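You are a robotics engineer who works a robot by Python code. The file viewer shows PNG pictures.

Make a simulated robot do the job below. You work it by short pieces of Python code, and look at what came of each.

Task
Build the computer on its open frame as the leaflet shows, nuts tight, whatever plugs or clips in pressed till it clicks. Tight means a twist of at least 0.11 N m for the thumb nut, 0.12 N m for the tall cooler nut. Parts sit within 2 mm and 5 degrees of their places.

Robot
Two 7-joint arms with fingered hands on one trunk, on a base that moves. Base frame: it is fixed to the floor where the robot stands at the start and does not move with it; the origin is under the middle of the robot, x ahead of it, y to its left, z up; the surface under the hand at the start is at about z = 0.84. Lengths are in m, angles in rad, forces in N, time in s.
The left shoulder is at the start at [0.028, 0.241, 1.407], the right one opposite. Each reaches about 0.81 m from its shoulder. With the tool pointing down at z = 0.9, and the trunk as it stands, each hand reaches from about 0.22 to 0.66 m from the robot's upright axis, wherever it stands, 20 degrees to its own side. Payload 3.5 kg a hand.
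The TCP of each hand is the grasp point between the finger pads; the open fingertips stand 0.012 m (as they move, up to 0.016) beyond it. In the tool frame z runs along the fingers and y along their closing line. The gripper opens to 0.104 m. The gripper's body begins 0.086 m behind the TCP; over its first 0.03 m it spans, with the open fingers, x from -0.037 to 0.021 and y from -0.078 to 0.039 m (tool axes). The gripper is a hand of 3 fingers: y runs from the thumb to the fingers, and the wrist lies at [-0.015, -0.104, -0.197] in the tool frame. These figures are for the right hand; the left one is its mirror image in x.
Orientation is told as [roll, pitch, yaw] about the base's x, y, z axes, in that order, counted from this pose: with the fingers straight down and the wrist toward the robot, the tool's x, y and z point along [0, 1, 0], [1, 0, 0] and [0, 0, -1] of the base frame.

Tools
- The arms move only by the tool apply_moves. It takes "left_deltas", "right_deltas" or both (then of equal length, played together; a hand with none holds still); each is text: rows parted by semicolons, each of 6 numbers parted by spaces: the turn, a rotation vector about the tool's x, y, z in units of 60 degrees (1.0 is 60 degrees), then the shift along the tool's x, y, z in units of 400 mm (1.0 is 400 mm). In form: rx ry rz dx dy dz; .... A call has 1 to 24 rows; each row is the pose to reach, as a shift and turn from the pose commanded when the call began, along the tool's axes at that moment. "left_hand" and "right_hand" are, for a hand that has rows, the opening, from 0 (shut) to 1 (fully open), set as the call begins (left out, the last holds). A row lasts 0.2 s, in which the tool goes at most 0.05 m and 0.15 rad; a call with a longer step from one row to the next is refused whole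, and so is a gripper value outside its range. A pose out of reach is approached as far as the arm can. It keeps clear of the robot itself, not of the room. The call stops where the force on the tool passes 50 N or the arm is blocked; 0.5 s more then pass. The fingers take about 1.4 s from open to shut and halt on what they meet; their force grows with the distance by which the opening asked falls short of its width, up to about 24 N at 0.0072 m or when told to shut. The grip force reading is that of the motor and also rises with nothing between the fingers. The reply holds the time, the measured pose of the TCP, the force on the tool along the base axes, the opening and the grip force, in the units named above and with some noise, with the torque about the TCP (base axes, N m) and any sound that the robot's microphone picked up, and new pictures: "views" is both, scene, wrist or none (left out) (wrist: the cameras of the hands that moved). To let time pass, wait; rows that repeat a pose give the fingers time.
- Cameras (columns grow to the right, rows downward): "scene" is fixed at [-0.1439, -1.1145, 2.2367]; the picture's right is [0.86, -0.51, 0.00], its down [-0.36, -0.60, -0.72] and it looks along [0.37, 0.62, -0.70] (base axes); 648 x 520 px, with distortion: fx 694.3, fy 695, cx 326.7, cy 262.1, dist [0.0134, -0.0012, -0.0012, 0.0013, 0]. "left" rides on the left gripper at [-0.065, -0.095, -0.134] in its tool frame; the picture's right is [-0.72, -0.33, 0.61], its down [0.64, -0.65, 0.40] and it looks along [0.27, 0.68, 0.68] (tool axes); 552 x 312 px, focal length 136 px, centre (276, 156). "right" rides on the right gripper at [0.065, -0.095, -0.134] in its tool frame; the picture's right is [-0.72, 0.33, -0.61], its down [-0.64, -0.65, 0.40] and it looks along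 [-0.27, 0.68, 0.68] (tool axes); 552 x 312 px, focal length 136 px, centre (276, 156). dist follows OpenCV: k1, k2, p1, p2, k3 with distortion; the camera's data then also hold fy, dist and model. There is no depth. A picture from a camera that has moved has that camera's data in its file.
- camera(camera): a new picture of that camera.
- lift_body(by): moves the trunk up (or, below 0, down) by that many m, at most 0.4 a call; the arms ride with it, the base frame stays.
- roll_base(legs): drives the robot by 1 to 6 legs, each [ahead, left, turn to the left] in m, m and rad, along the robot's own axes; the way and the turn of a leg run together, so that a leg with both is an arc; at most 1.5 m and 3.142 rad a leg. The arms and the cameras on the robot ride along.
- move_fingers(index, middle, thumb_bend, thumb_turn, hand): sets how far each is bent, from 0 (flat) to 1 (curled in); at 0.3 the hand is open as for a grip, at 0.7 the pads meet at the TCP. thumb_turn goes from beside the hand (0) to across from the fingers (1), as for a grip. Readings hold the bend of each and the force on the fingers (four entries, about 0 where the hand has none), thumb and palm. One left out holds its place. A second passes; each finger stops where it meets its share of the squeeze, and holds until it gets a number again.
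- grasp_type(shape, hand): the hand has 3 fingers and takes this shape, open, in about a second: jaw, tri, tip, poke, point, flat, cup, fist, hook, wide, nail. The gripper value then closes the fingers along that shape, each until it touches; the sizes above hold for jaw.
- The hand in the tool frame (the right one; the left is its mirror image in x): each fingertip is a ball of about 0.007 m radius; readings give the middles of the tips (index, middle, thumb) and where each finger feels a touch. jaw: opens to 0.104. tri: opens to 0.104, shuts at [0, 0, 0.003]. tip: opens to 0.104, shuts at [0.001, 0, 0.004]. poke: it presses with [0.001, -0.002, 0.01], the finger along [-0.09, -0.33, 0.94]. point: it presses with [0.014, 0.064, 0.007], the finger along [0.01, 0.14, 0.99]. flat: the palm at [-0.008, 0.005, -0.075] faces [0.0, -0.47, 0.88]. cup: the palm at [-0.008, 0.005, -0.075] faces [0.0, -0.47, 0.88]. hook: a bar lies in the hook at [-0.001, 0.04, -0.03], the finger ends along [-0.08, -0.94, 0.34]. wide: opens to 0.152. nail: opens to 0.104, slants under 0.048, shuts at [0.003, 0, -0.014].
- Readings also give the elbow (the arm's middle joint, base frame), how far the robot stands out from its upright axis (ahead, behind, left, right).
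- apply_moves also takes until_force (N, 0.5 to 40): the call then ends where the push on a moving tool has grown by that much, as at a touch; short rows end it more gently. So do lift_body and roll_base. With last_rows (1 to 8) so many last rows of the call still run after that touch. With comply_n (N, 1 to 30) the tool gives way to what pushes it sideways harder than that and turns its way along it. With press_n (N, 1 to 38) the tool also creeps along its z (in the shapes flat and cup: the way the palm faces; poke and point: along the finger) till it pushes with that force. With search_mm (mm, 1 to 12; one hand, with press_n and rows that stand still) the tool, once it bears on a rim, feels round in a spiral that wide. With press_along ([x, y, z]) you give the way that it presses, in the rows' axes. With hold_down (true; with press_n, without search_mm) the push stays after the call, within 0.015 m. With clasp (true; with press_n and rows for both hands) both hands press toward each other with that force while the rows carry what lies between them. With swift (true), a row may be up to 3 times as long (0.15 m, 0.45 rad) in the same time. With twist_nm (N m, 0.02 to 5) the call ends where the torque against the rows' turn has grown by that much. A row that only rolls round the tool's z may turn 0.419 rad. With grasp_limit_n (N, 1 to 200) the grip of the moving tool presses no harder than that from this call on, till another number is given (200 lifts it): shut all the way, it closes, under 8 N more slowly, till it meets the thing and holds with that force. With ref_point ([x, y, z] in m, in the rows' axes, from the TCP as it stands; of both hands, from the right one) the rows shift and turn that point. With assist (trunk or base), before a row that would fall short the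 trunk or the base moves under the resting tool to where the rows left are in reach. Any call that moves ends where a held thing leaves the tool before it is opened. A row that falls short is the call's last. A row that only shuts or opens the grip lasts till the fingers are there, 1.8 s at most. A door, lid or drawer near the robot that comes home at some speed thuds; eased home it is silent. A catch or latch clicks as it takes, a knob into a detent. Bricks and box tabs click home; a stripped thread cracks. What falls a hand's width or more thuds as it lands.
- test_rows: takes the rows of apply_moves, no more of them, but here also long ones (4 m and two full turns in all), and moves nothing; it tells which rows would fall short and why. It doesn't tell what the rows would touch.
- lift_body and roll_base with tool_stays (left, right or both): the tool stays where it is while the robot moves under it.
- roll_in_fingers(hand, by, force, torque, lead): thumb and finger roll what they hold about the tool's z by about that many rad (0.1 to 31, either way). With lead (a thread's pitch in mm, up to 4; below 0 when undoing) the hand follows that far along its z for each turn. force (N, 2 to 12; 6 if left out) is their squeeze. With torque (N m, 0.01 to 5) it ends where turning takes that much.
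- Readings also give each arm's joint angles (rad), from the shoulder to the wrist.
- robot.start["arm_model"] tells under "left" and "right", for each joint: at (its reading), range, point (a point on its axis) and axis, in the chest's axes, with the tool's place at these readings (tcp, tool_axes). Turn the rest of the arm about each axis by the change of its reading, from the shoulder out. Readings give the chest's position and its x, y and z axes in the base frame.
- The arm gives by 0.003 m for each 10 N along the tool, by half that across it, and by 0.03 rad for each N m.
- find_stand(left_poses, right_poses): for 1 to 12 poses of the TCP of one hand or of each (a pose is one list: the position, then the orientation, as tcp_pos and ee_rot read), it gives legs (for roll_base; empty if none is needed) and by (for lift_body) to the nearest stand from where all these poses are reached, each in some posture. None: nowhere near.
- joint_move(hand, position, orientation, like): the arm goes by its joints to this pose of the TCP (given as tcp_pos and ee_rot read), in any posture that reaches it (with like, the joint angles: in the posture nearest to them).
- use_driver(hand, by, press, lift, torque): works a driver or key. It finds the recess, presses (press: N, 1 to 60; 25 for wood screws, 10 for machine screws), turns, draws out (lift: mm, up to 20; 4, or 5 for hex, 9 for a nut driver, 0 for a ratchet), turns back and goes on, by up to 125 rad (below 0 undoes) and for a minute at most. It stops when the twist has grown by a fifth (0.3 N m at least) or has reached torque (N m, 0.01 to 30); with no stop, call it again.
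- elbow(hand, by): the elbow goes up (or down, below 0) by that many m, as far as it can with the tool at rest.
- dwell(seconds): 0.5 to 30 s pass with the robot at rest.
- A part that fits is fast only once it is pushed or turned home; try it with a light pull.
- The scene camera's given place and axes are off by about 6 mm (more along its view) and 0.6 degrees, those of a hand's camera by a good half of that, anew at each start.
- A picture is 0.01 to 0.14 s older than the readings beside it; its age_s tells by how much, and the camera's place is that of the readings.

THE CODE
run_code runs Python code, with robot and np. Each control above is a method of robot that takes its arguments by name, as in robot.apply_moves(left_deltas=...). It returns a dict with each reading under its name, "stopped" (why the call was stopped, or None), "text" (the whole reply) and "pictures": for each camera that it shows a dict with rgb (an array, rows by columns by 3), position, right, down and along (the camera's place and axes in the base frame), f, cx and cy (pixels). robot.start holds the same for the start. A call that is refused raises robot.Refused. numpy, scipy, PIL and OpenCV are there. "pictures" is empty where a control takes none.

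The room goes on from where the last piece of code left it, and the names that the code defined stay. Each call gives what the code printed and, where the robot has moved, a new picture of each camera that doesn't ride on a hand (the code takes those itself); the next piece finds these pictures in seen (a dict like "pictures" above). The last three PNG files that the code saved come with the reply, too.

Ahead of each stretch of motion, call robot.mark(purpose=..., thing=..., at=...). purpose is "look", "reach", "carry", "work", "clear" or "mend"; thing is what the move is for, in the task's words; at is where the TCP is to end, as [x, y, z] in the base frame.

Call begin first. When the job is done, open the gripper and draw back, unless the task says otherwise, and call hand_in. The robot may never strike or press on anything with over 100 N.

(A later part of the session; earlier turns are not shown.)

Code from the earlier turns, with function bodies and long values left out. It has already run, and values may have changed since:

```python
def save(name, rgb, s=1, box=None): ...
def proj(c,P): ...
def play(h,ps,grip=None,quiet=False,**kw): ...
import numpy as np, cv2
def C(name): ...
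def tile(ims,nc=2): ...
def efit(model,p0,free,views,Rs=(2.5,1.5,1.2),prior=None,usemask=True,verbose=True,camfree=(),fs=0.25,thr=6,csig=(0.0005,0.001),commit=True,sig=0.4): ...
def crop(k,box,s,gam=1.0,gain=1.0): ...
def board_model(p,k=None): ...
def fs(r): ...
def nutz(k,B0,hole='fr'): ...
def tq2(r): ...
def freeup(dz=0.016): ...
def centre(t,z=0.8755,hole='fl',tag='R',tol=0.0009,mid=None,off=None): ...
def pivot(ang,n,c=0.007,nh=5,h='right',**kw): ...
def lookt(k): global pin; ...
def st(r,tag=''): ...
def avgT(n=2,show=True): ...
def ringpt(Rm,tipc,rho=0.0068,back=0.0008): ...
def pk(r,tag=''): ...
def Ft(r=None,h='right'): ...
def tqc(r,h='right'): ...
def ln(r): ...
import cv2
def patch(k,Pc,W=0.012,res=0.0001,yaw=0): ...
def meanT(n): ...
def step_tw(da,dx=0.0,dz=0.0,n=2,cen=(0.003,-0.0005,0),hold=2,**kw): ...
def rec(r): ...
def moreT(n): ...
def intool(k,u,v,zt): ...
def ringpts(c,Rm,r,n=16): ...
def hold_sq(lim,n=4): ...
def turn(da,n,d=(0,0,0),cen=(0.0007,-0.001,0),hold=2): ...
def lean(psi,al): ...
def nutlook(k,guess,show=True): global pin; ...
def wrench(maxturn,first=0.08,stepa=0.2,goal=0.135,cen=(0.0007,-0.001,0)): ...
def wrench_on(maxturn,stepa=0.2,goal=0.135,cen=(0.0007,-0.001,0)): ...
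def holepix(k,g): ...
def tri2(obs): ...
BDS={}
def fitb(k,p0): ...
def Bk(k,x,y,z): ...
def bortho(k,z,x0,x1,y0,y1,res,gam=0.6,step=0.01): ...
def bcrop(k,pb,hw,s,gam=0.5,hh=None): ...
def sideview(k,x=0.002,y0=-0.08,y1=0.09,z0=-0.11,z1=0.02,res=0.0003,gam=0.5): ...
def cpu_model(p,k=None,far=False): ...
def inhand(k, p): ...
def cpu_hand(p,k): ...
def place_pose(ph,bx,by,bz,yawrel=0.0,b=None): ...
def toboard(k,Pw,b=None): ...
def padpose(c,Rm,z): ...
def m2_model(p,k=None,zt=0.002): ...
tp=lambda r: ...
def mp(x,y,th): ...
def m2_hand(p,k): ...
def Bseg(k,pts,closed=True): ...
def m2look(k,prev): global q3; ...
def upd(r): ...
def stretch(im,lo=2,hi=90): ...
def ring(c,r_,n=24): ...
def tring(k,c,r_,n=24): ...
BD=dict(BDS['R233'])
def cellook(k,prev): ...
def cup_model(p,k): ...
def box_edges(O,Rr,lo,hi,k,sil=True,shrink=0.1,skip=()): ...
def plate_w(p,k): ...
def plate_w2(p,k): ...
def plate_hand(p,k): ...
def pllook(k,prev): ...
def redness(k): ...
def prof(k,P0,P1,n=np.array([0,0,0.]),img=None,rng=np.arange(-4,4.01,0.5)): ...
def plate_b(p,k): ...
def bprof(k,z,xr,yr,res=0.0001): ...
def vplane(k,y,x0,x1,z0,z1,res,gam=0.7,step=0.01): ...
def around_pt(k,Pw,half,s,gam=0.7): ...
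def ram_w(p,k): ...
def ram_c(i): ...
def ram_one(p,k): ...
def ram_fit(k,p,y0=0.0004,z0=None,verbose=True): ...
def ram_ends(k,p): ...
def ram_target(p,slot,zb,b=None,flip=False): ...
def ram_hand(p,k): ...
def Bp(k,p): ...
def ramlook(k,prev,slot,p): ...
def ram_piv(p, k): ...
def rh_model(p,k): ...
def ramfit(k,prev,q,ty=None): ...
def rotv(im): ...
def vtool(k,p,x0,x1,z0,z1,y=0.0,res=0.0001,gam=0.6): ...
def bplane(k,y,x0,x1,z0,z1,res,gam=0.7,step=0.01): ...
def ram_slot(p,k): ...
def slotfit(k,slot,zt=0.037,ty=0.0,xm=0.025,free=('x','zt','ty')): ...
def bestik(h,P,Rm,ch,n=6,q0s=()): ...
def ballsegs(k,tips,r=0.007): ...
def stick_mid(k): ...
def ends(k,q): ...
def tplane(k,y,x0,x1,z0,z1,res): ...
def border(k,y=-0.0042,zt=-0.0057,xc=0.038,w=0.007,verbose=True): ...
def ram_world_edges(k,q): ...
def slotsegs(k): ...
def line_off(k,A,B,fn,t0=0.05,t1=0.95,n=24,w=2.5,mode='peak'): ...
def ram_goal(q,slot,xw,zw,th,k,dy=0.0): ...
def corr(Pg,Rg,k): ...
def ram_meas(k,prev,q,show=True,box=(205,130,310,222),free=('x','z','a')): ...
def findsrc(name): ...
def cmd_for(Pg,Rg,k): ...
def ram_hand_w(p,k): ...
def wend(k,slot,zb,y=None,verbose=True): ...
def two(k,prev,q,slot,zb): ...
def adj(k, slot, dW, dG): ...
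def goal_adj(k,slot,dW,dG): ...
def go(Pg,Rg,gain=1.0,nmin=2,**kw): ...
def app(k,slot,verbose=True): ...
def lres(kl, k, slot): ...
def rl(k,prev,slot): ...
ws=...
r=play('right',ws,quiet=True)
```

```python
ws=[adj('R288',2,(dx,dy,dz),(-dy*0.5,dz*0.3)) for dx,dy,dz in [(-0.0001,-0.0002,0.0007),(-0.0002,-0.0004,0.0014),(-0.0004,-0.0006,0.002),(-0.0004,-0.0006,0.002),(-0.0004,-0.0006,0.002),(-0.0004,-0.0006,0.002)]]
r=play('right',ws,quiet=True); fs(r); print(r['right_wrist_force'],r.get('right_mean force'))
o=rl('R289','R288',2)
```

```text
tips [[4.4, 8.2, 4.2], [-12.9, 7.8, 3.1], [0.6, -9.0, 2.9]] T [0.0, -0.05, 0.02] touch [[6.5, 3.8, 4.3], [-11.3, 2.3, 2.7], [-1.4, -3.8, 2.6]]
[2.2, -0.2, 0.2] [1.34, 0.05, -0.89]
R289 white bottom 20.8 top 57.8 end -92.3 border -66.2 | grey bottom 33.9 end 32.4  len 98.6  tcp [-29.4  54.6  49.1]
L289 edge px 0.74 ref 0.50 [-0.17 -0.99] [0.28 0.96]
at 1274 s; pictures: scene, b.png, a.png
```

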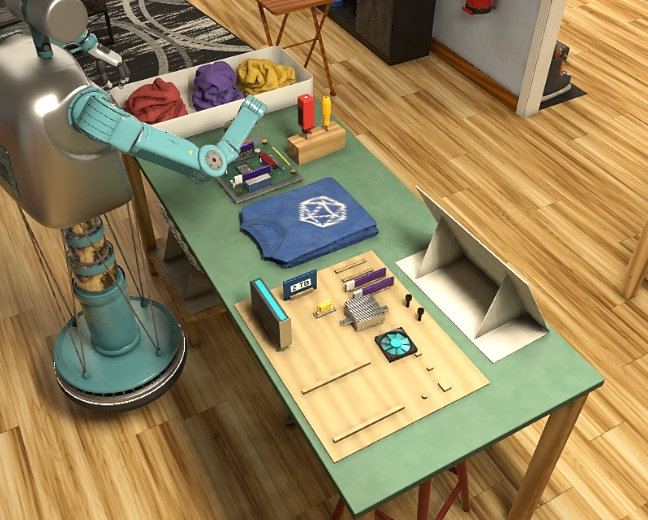

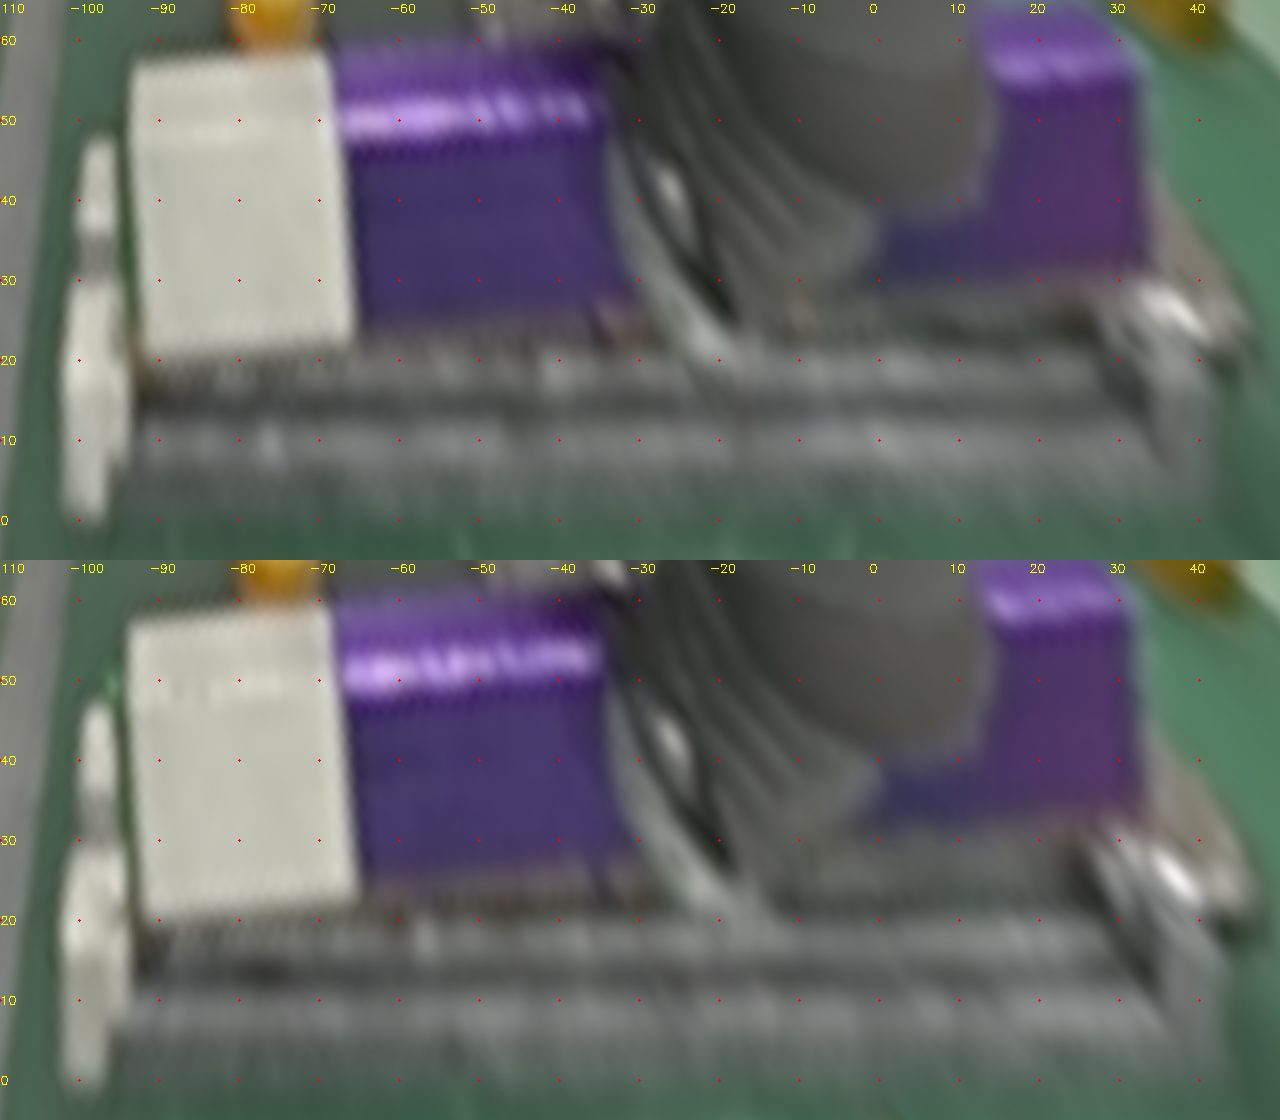

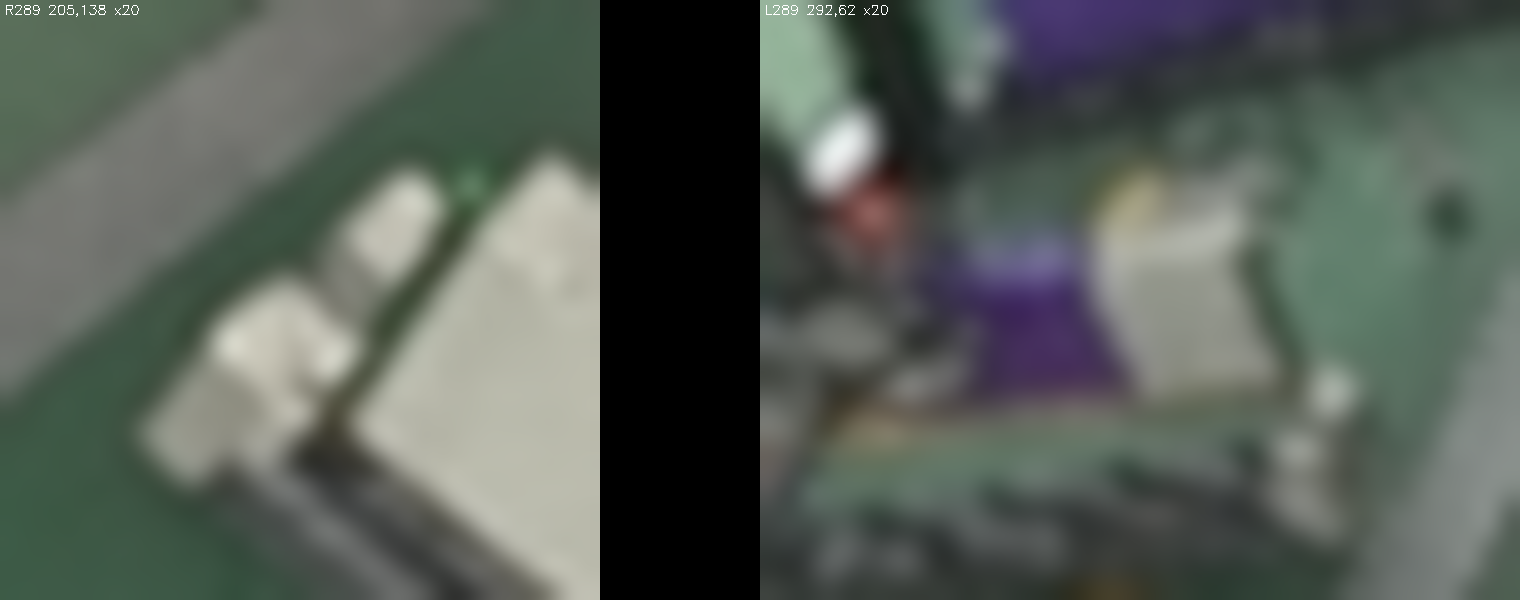

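```python
def bpatch(k,O_,u_,v_,nu,nv):
    O=Bp(k,(0,0,0)); A=np.array([Bp(k,(1,0,0))-O,Bp(k,(0,1,0))-O,Bp(k,(0,0,1))-O])
    I,J=np.meshgrid(np.arange(nu),np.arange(nv)); Pb=np.array(O_)+I[...,None]*np.array(u_)+J[...,None]*np.array(v_)
    u=proj(C(k),Pb.reshape(-1,3)@A+O).reshape(I.shape+(2,)).astype(np.float32)
    return cv2.remap(np.asarray(C(k)['rgb']).astype(np.float32),u[...,0],u[...,1],cv2.INTER_LANCZOS4)
def avgp(ks,*a,ref=None,reg=None):
    ims=[bpatch(k,*a) for k in ks]; ref=ims[0]; out=[]
    for it in range(2):
        out=[]
        for im in ims:
            W=np.eye(2,3,dtype=np.float32)
            try:
                m=np.zeros(ref.shape[:2],np.uint8); m[reg]=1
                _,W=cv2.findTransformECC(ref[...,1],im[...,1],W,cv2.MOTION_TRANSLATION,(3,50,1e-5),m,5)
            except Exception as e: pass
            out.append(cv2.warpAffine(im,W,im.shape[1::-1],flags=cv2.INTER_LINEAR|cv2.WARP_INVERSE_MAP,borderMode=cv2.BORDER_REPLICATE))
        ref=np.mean(out,0).astype(np.float32)
    return ref
res=0.00005
def showp(im,x0,y1,res,lo=40,hi=220,step=0.002):
    im=np.clip((im-lo)/(hi-lo),0,1)*255; im=im.astype(np.uint8).copy()
    for x in np.arange(np.ceil(x0/step)*step,x0+res*im.shape[1],step):
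        i=int((x-x0)/res); cv2.putText(im,str(int(round(x*1000))),(i-14,12),0,0.35,(255,255,0),1)
        for y in np.arange(np.floor(y1/step)*step,y1-res*im.shape[0],-step): cv2.circle(im,(i,int((y1-y)/res)),1,(255,0,0),-1)
    for y in np.arange(np.floor(y1/step)*step,y1-res*im.shape[0],-step): cv2.putText(im,str(int(round(y*1000))),(0,int((y1-y)/res)+4),0,0.35,(255,255,0),1)
    return im
a=((-0.106,0.076,0.0167),(res,0,0),(0,-res,0),400,800); reg=(slice(0,800),slice(0,170))
i1=avgp(['R277','R281','R283','R284'],*a,reg=reg); i2=avgp(['R285','R286','R287','R288'],*a,reg=reg); i3=avgp(['R289'],*a,reg=reg)
a0=((-0.106,-0.0391,0.0167),(res,0,0),(0,-res,0),400,800); i4=avgp([k for k in ['R259','R260'] if k in BDS],*a0,reg=reg)
save('a.png',tile([showp(i1,-0.106,0.076,res),showp(i2,-0.106,0.076,res),showp(i3,-0.106,0.076,res),showp(i4,-0.106,0.076,res)],4))
```

```text
at 1274 s; pictures: a.png
```

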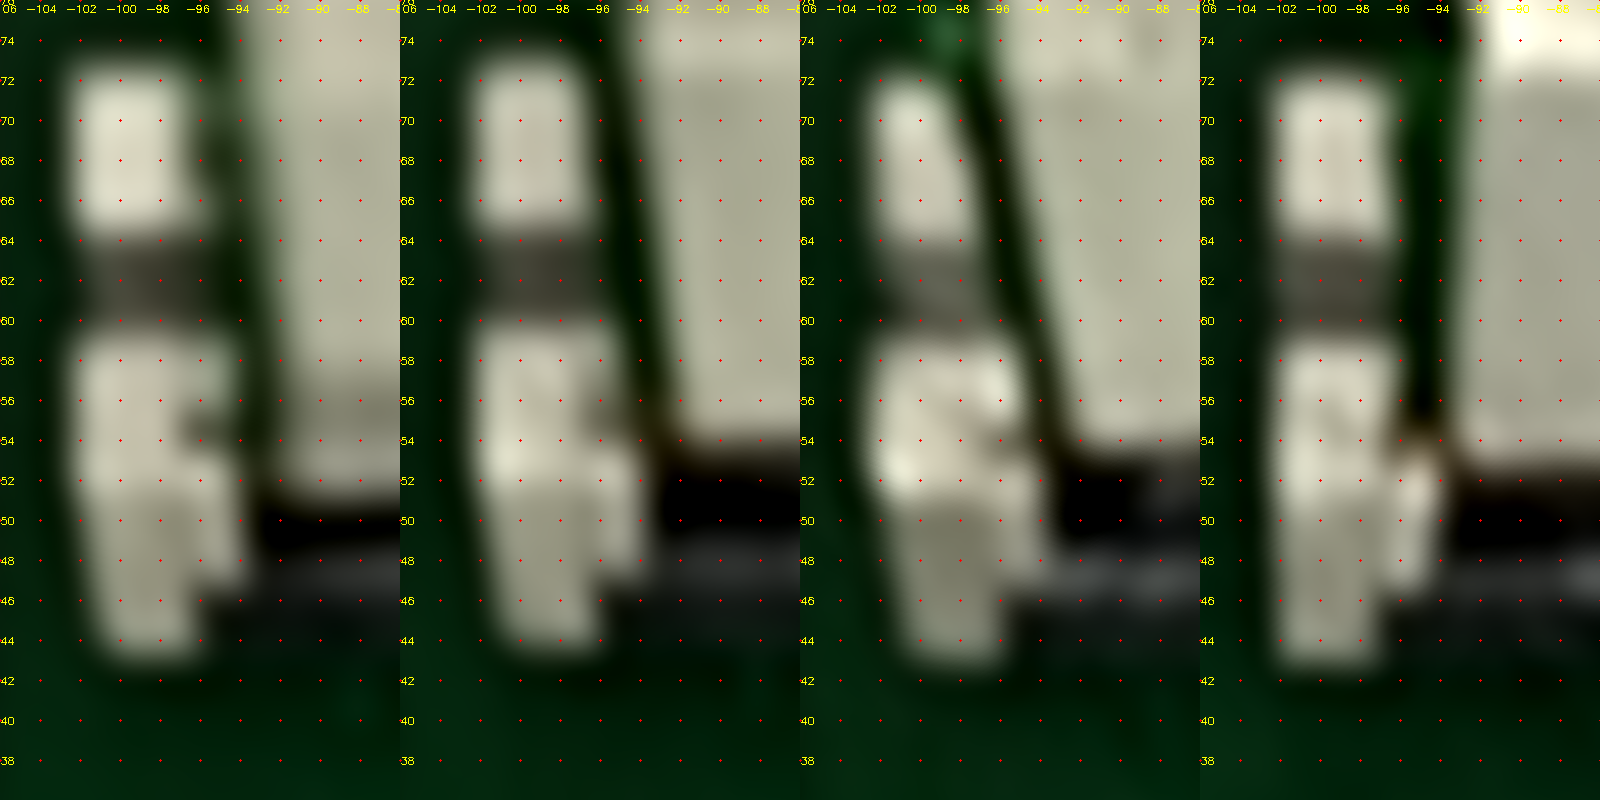

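```python
def wig(k,slot,n,dW0,dW1,dG1,A=0.002,per=4,ph=0):
    ws=[]
    for i in range(1,n+1):
        t=i/n; s=A*np.sin(2*np.pi*(i+ph)/per) if i<n else 0
        w=np.array(dW0)+(np.array(dW1)-np.array(dW0))*t
        ws.append(adj(k,slot,(w[0],w[1]+s,w[2]),(dG1[0]*t-s,dG1[1]*t)))
    return ws
ws=wig('R289',2,12,(0.0012,0.0004,0),(-0.001,0.0004,-0.002),(0,-0.005),A=0.0022,per=6)
r=play('right',ws+[ws[-1]]*2,quiet=True); fs(r); print(r['right_wrist_force'],r.get('right_mean force'))
o=rl('R290','R289',2)
```

```text
tips [[4.4, 8.2, 4.2], [-12.9, 7.8, 3.1], [0.6, -9.0, 2.9]] T [0.03, 0.03, 0.01] touch [[6.7, 2.8, 4.1], [-10.7, 1.7, 2.2], [-0.3, -4.2, 3.4]]
[0.5, -0.4, -0.1] [-0.12, -0.45, -0.38]
R290 white bottom 23.2 top 59.5 end -93.0 border -66.8 | grey bottom 28.0 end 31.7  len 98.5  tcp [-28.5  55.4  45.8]
L290 edge px 0.85 ref 0.52 [-0.17 -0.99] [0.28 0.96]
at 1277 s; pictures: scene, b.png, a.png
```

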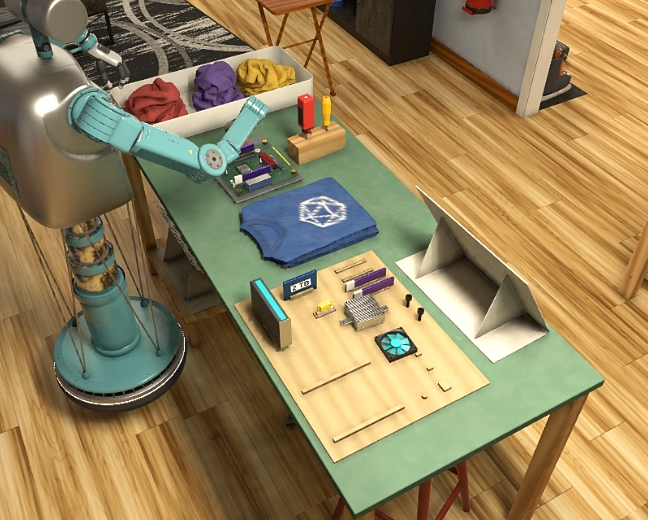

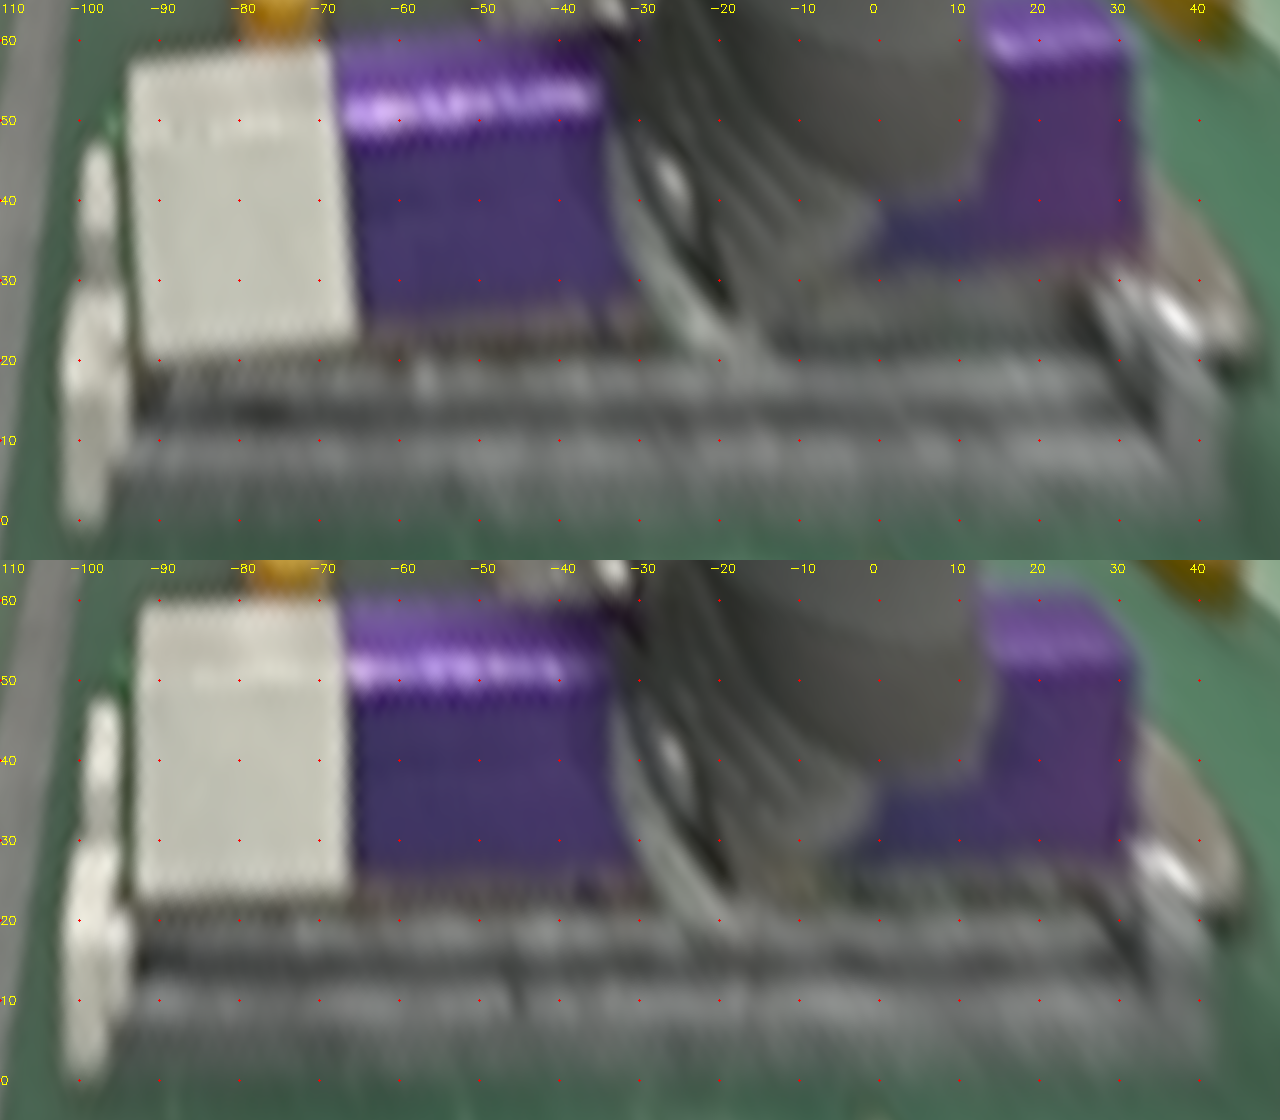

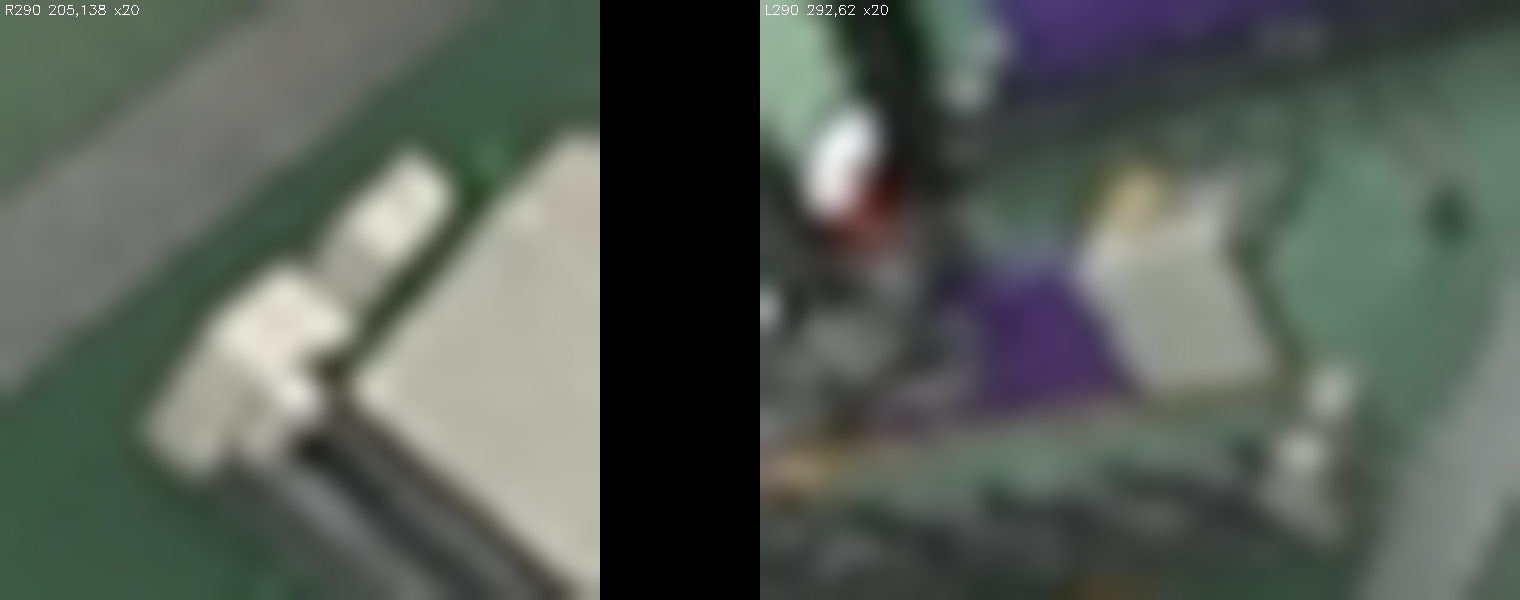

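```python
ws=wig('R290',2,8,(0.0001,-0.0002,0),(0.0003,-0.0006,-0.004),(-0.0006,-0.0005),A=-0.0013,per=6)
r=play('right',ws+[ws[-1]]*2,quiet=True); fs(r); print(r['right_wrist_force'],r.get('right_mean force'))
o=rl('R291','R290',2)
```

```text
tips [[6.1, 7.0, 4.3], [-12.9, 7.8, 3.1], [0.6, -9.0, 2.9]] T [0.02, 0.07, -0.02] touch [[7.1, 2.7, 4.3], [-11.1, 1.5, 2.7], [-0.2, -3.8, 2.5]]
[1.0, 0.8, -0.1] [-0.21, 0.07, 0.27]
R291 white bottom 18.4 top 56.4 end -95.2 border -68.5 | grey bottom 22.8 end 30.8  len 99.3  tcp [-30.   54.   43.8]
L291 edge px 1.00 ref 0.45 [-0.17 -0.99] [0.28 0.96]
at 1279 s; pictures: scene, b.png, a.png
```

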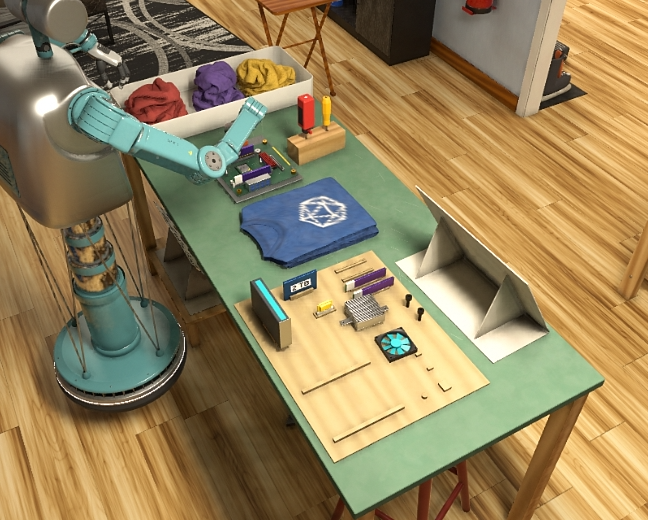

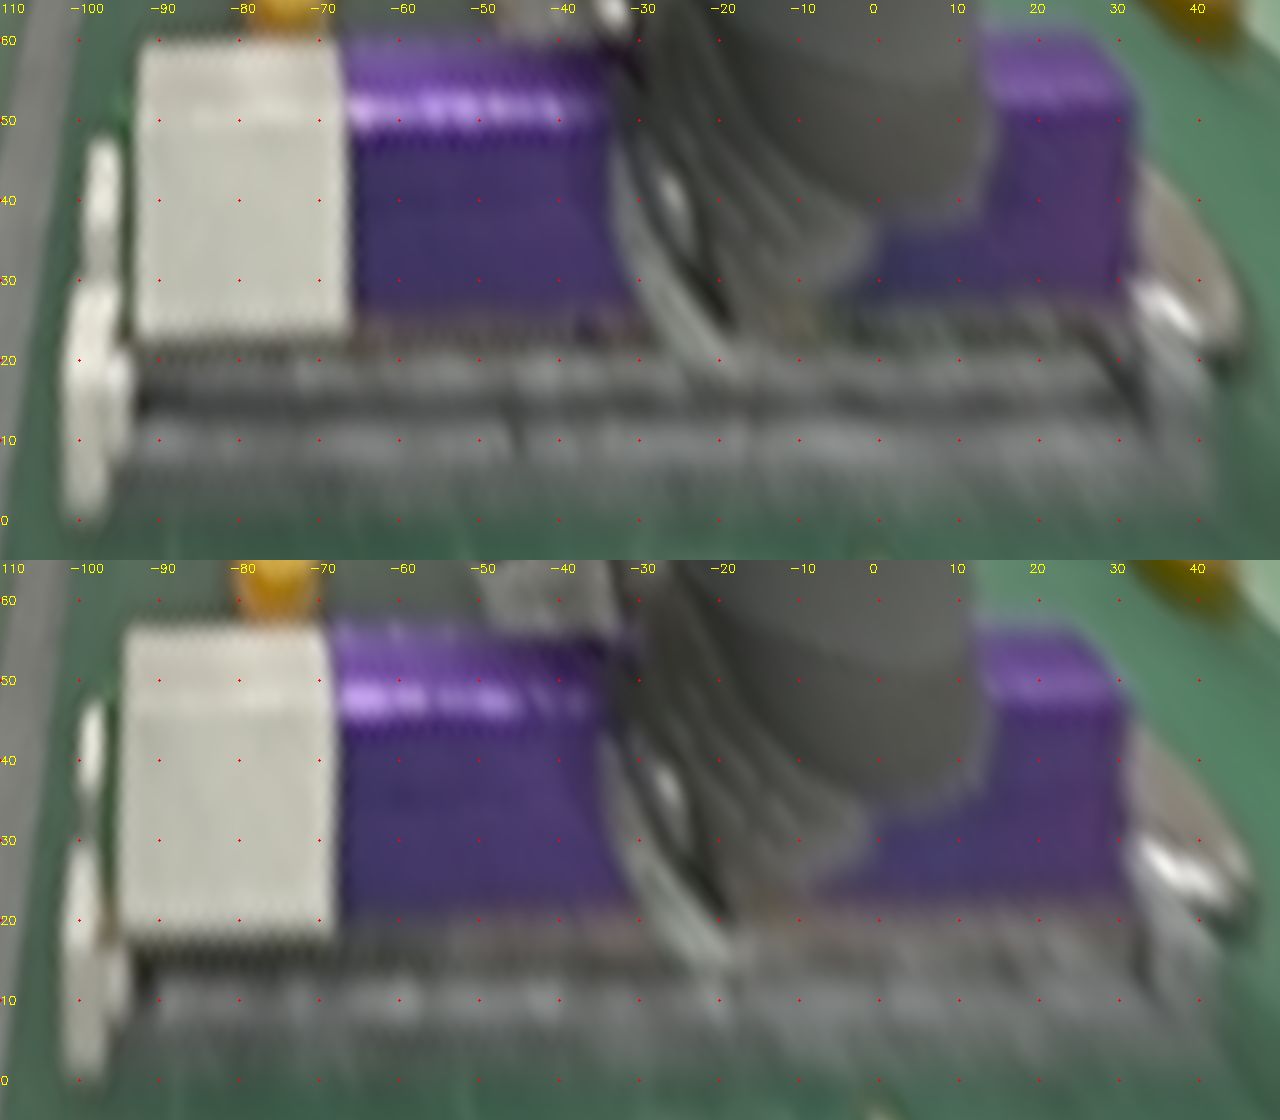

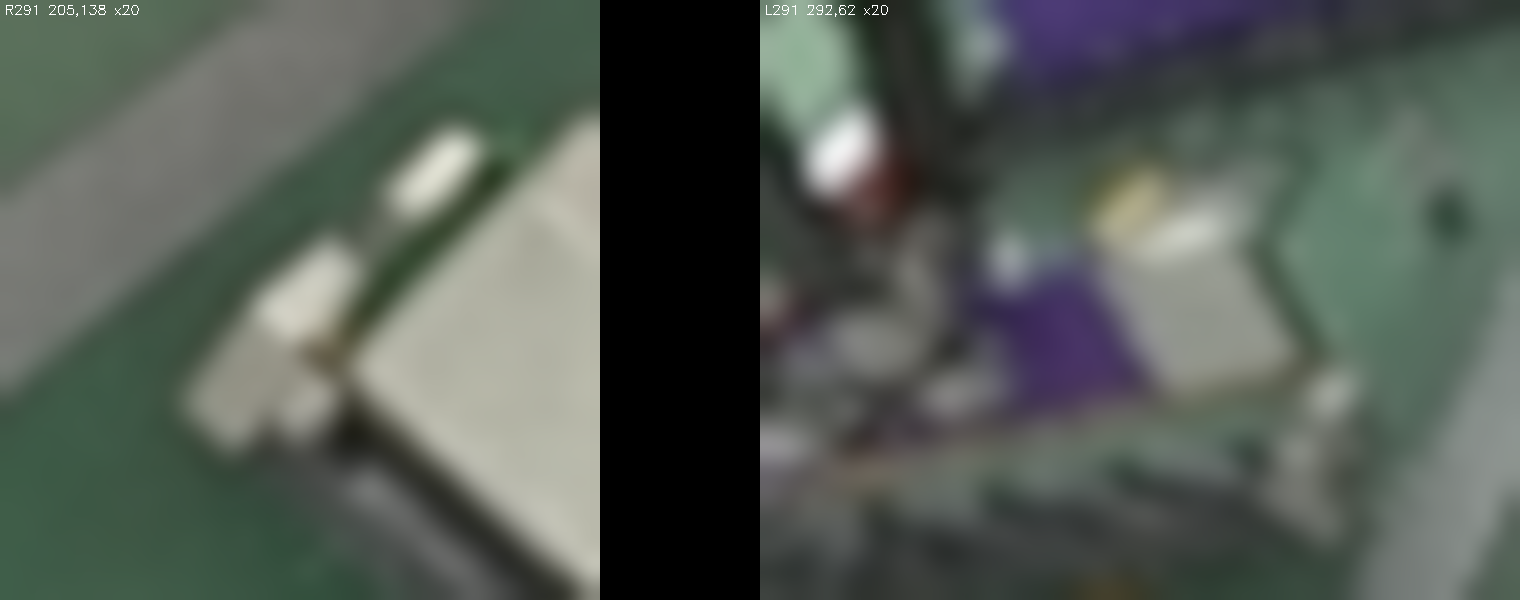

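```python
ws=[adj('R291',2,(dx,dy,0),(0,dz)) for dx,dy,dz in [(0.0007,0.0003,0),(0.0014,0.0006,-0.0005),(0.0016,0.0008,-0.0015),(0.0016,0.001,-0.003),(0.0016,0.001,-0.004),(0.0016,0.001,-0.004),(0.0016,0.001,-0.004)]]
r=play('right',ws,quiet=True); fs(r); print(r['right_wrist_force'],r.get('right_mean force'))
o=rl('R292','R291',2)
save('c.png',tile([crop(k,(275,195,310,228),21,gam=0.6) for k in ('R291','R292')]))
```

```text
tips [[6.7, 6.8, 3.7], [-12.9, 7.8, 3.1], [0.6, -9.0, 2.9]] T [0.0, 0.04, 0.01] touch [[7.0, 2.8, 3.9], [-10.5, 1.6, 4.0], [0.0, -3.7, 3.0]]
[-0.2, -0.2, -0.5] [-1.17, 0.36, -0.61]
R292 white bottom 17.9 top 56.4 end -93.0 border -66.5 | grey bottom 23.7 end 31.0  len 97.5  tcp [-27.5  55.7  41.9]
L292 edge px 0.54 ref 0.58 [-0.17 -0.99] [0.28 0.96]
at 1281 s; pictures: scene, b.png, a.png, c.png
```

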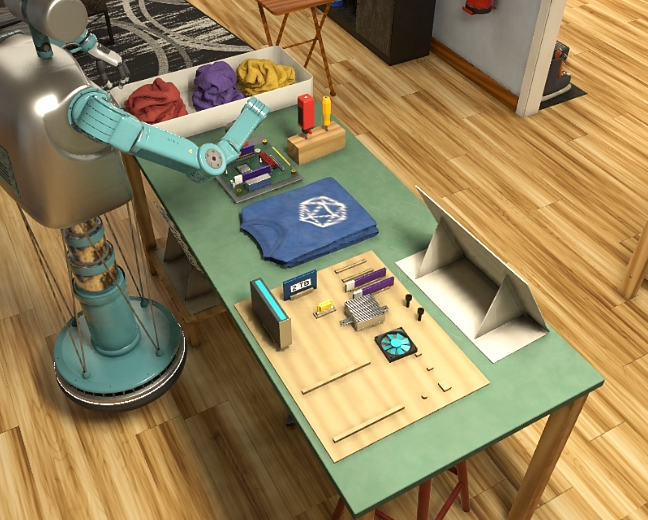

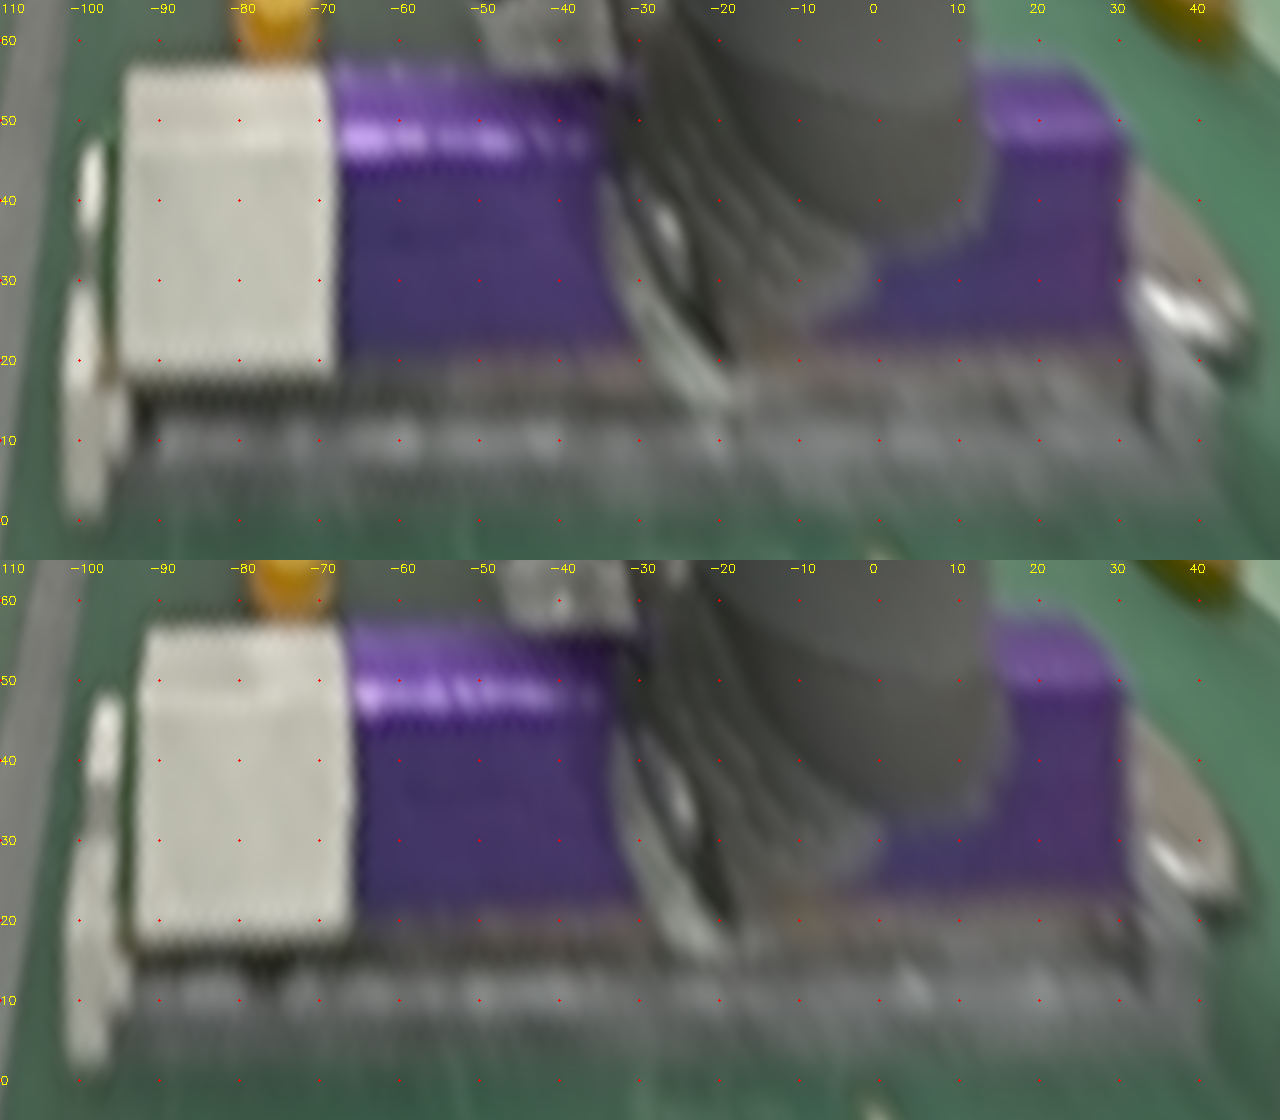

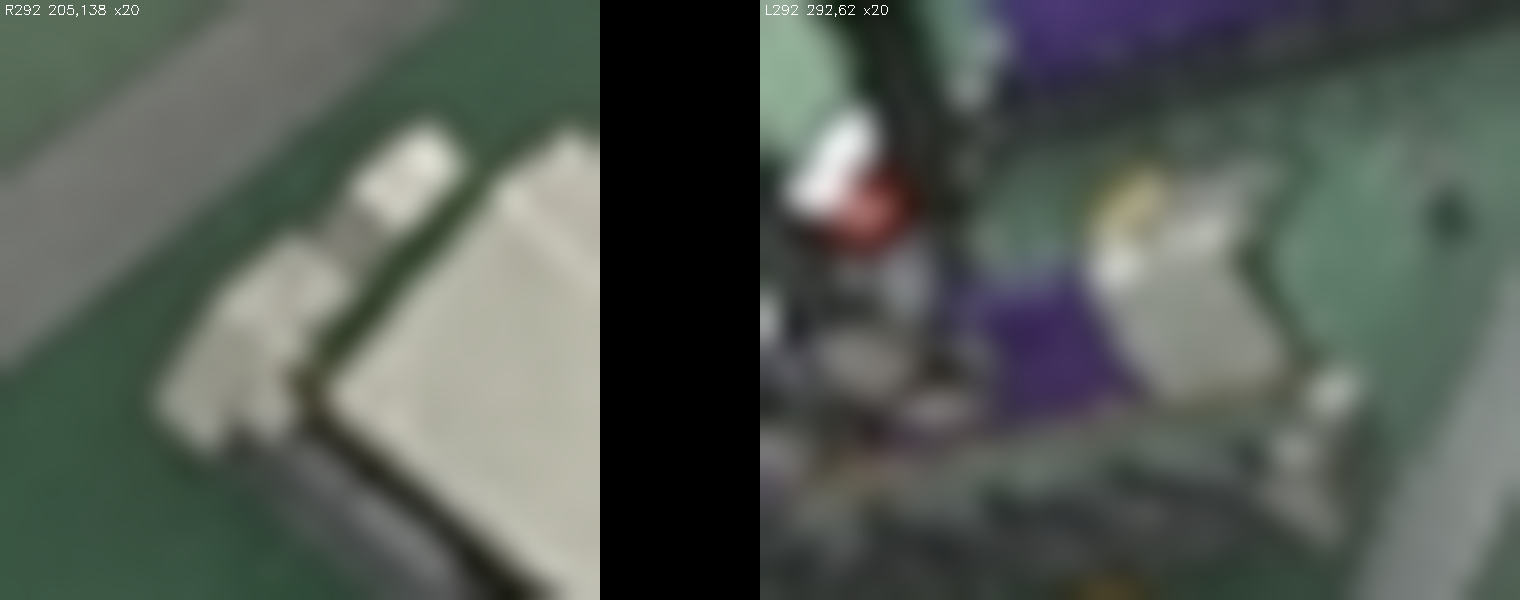

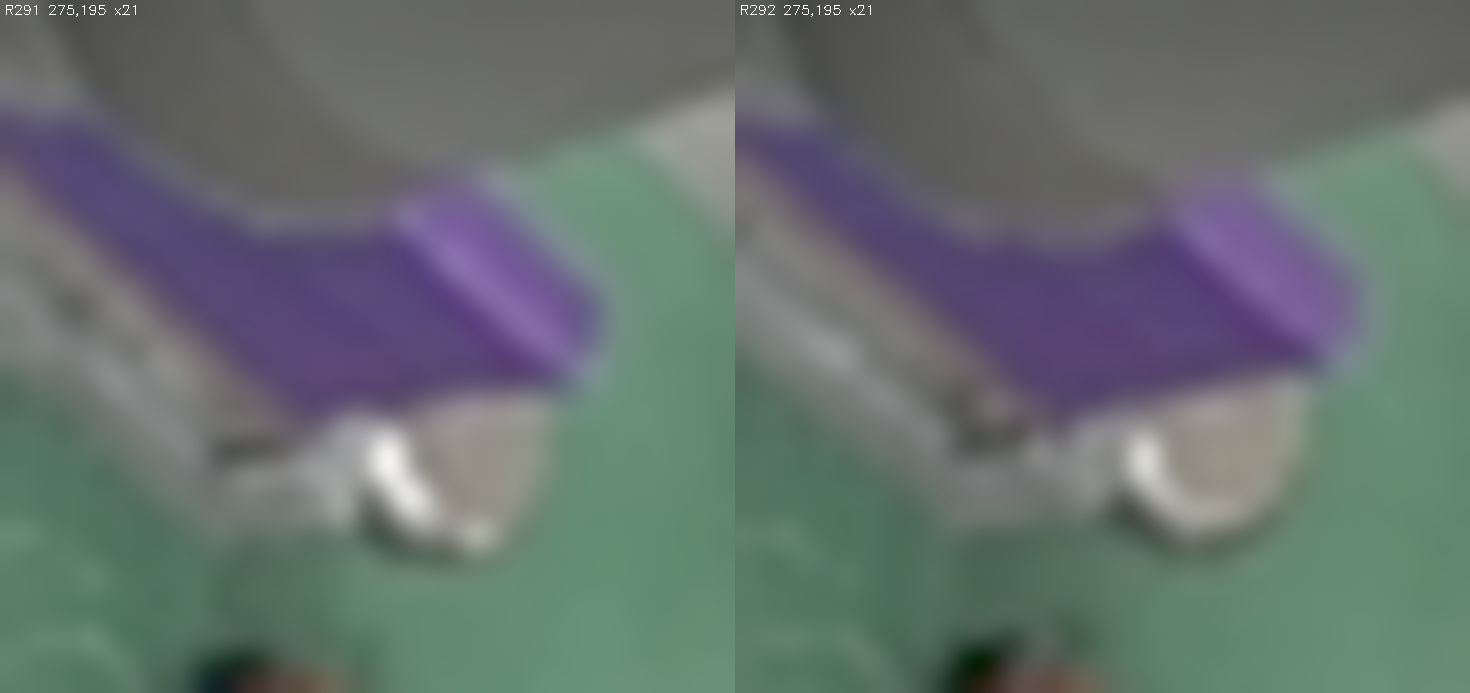

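```python
ws=[adj('R292',2,(0,dw,dz),(dg,dz)) for dw,dg,dz in [(0.0008,-0.0005,-0.0002),(0.0016,-0.0011,-0.0004),(0.0024,-0.0017,-0.0007),(0.0031,-0.0023,-0.001),(0.0036,-0.0028,-0.0014),(0.0036,-0.0028,-0.0018),(0.0036,-0.0028,-0.0018),(0.0036,-0.0028,-0.0018)]]
r=play('right',ws,quiet=True); fs(r); print(r['right_wrist_force'],r.get('right_mean force'))
def fitbz(k,prev):
    BDS[k]=efit(board_model,dict(BD,**BDS[prev]),['x','y','a'],[k],thr=4,Rs=(5,3,2,1.2),verbose=False)
o=rl('R293','R292',2)
save('c.png',tile([crop(k,(275,195,310,228),21,gam=0.6) for k in ('R292','R293')]))
```

```text
tips [[6.7, 6.8, 3.7], [-12.9, 7.8, 3.1], [0.6, -9.0, 2.9]] T [-0.04, 0.01, 0.04] touch [[5.9, 2.3, 3.7], [-12.1, 3.4, 2.7], [0.0, -3.9, 2.9]]
[0.7, 0.7, -0.8] [0.29, -0.52, -0.3]
R293 white bottom 15.4 top 54.4 end -93.2 border -66.5 | grey bottom 18.6 end 32.0  len 98.5  tcp [-27.7  55.1  39.6]
L293 edge px -0.18 ref 0.80 [-0.17 -0.99] [0.28 0.96]
at 1282 s; pictures: scene, b.png, a.png, c.png
```

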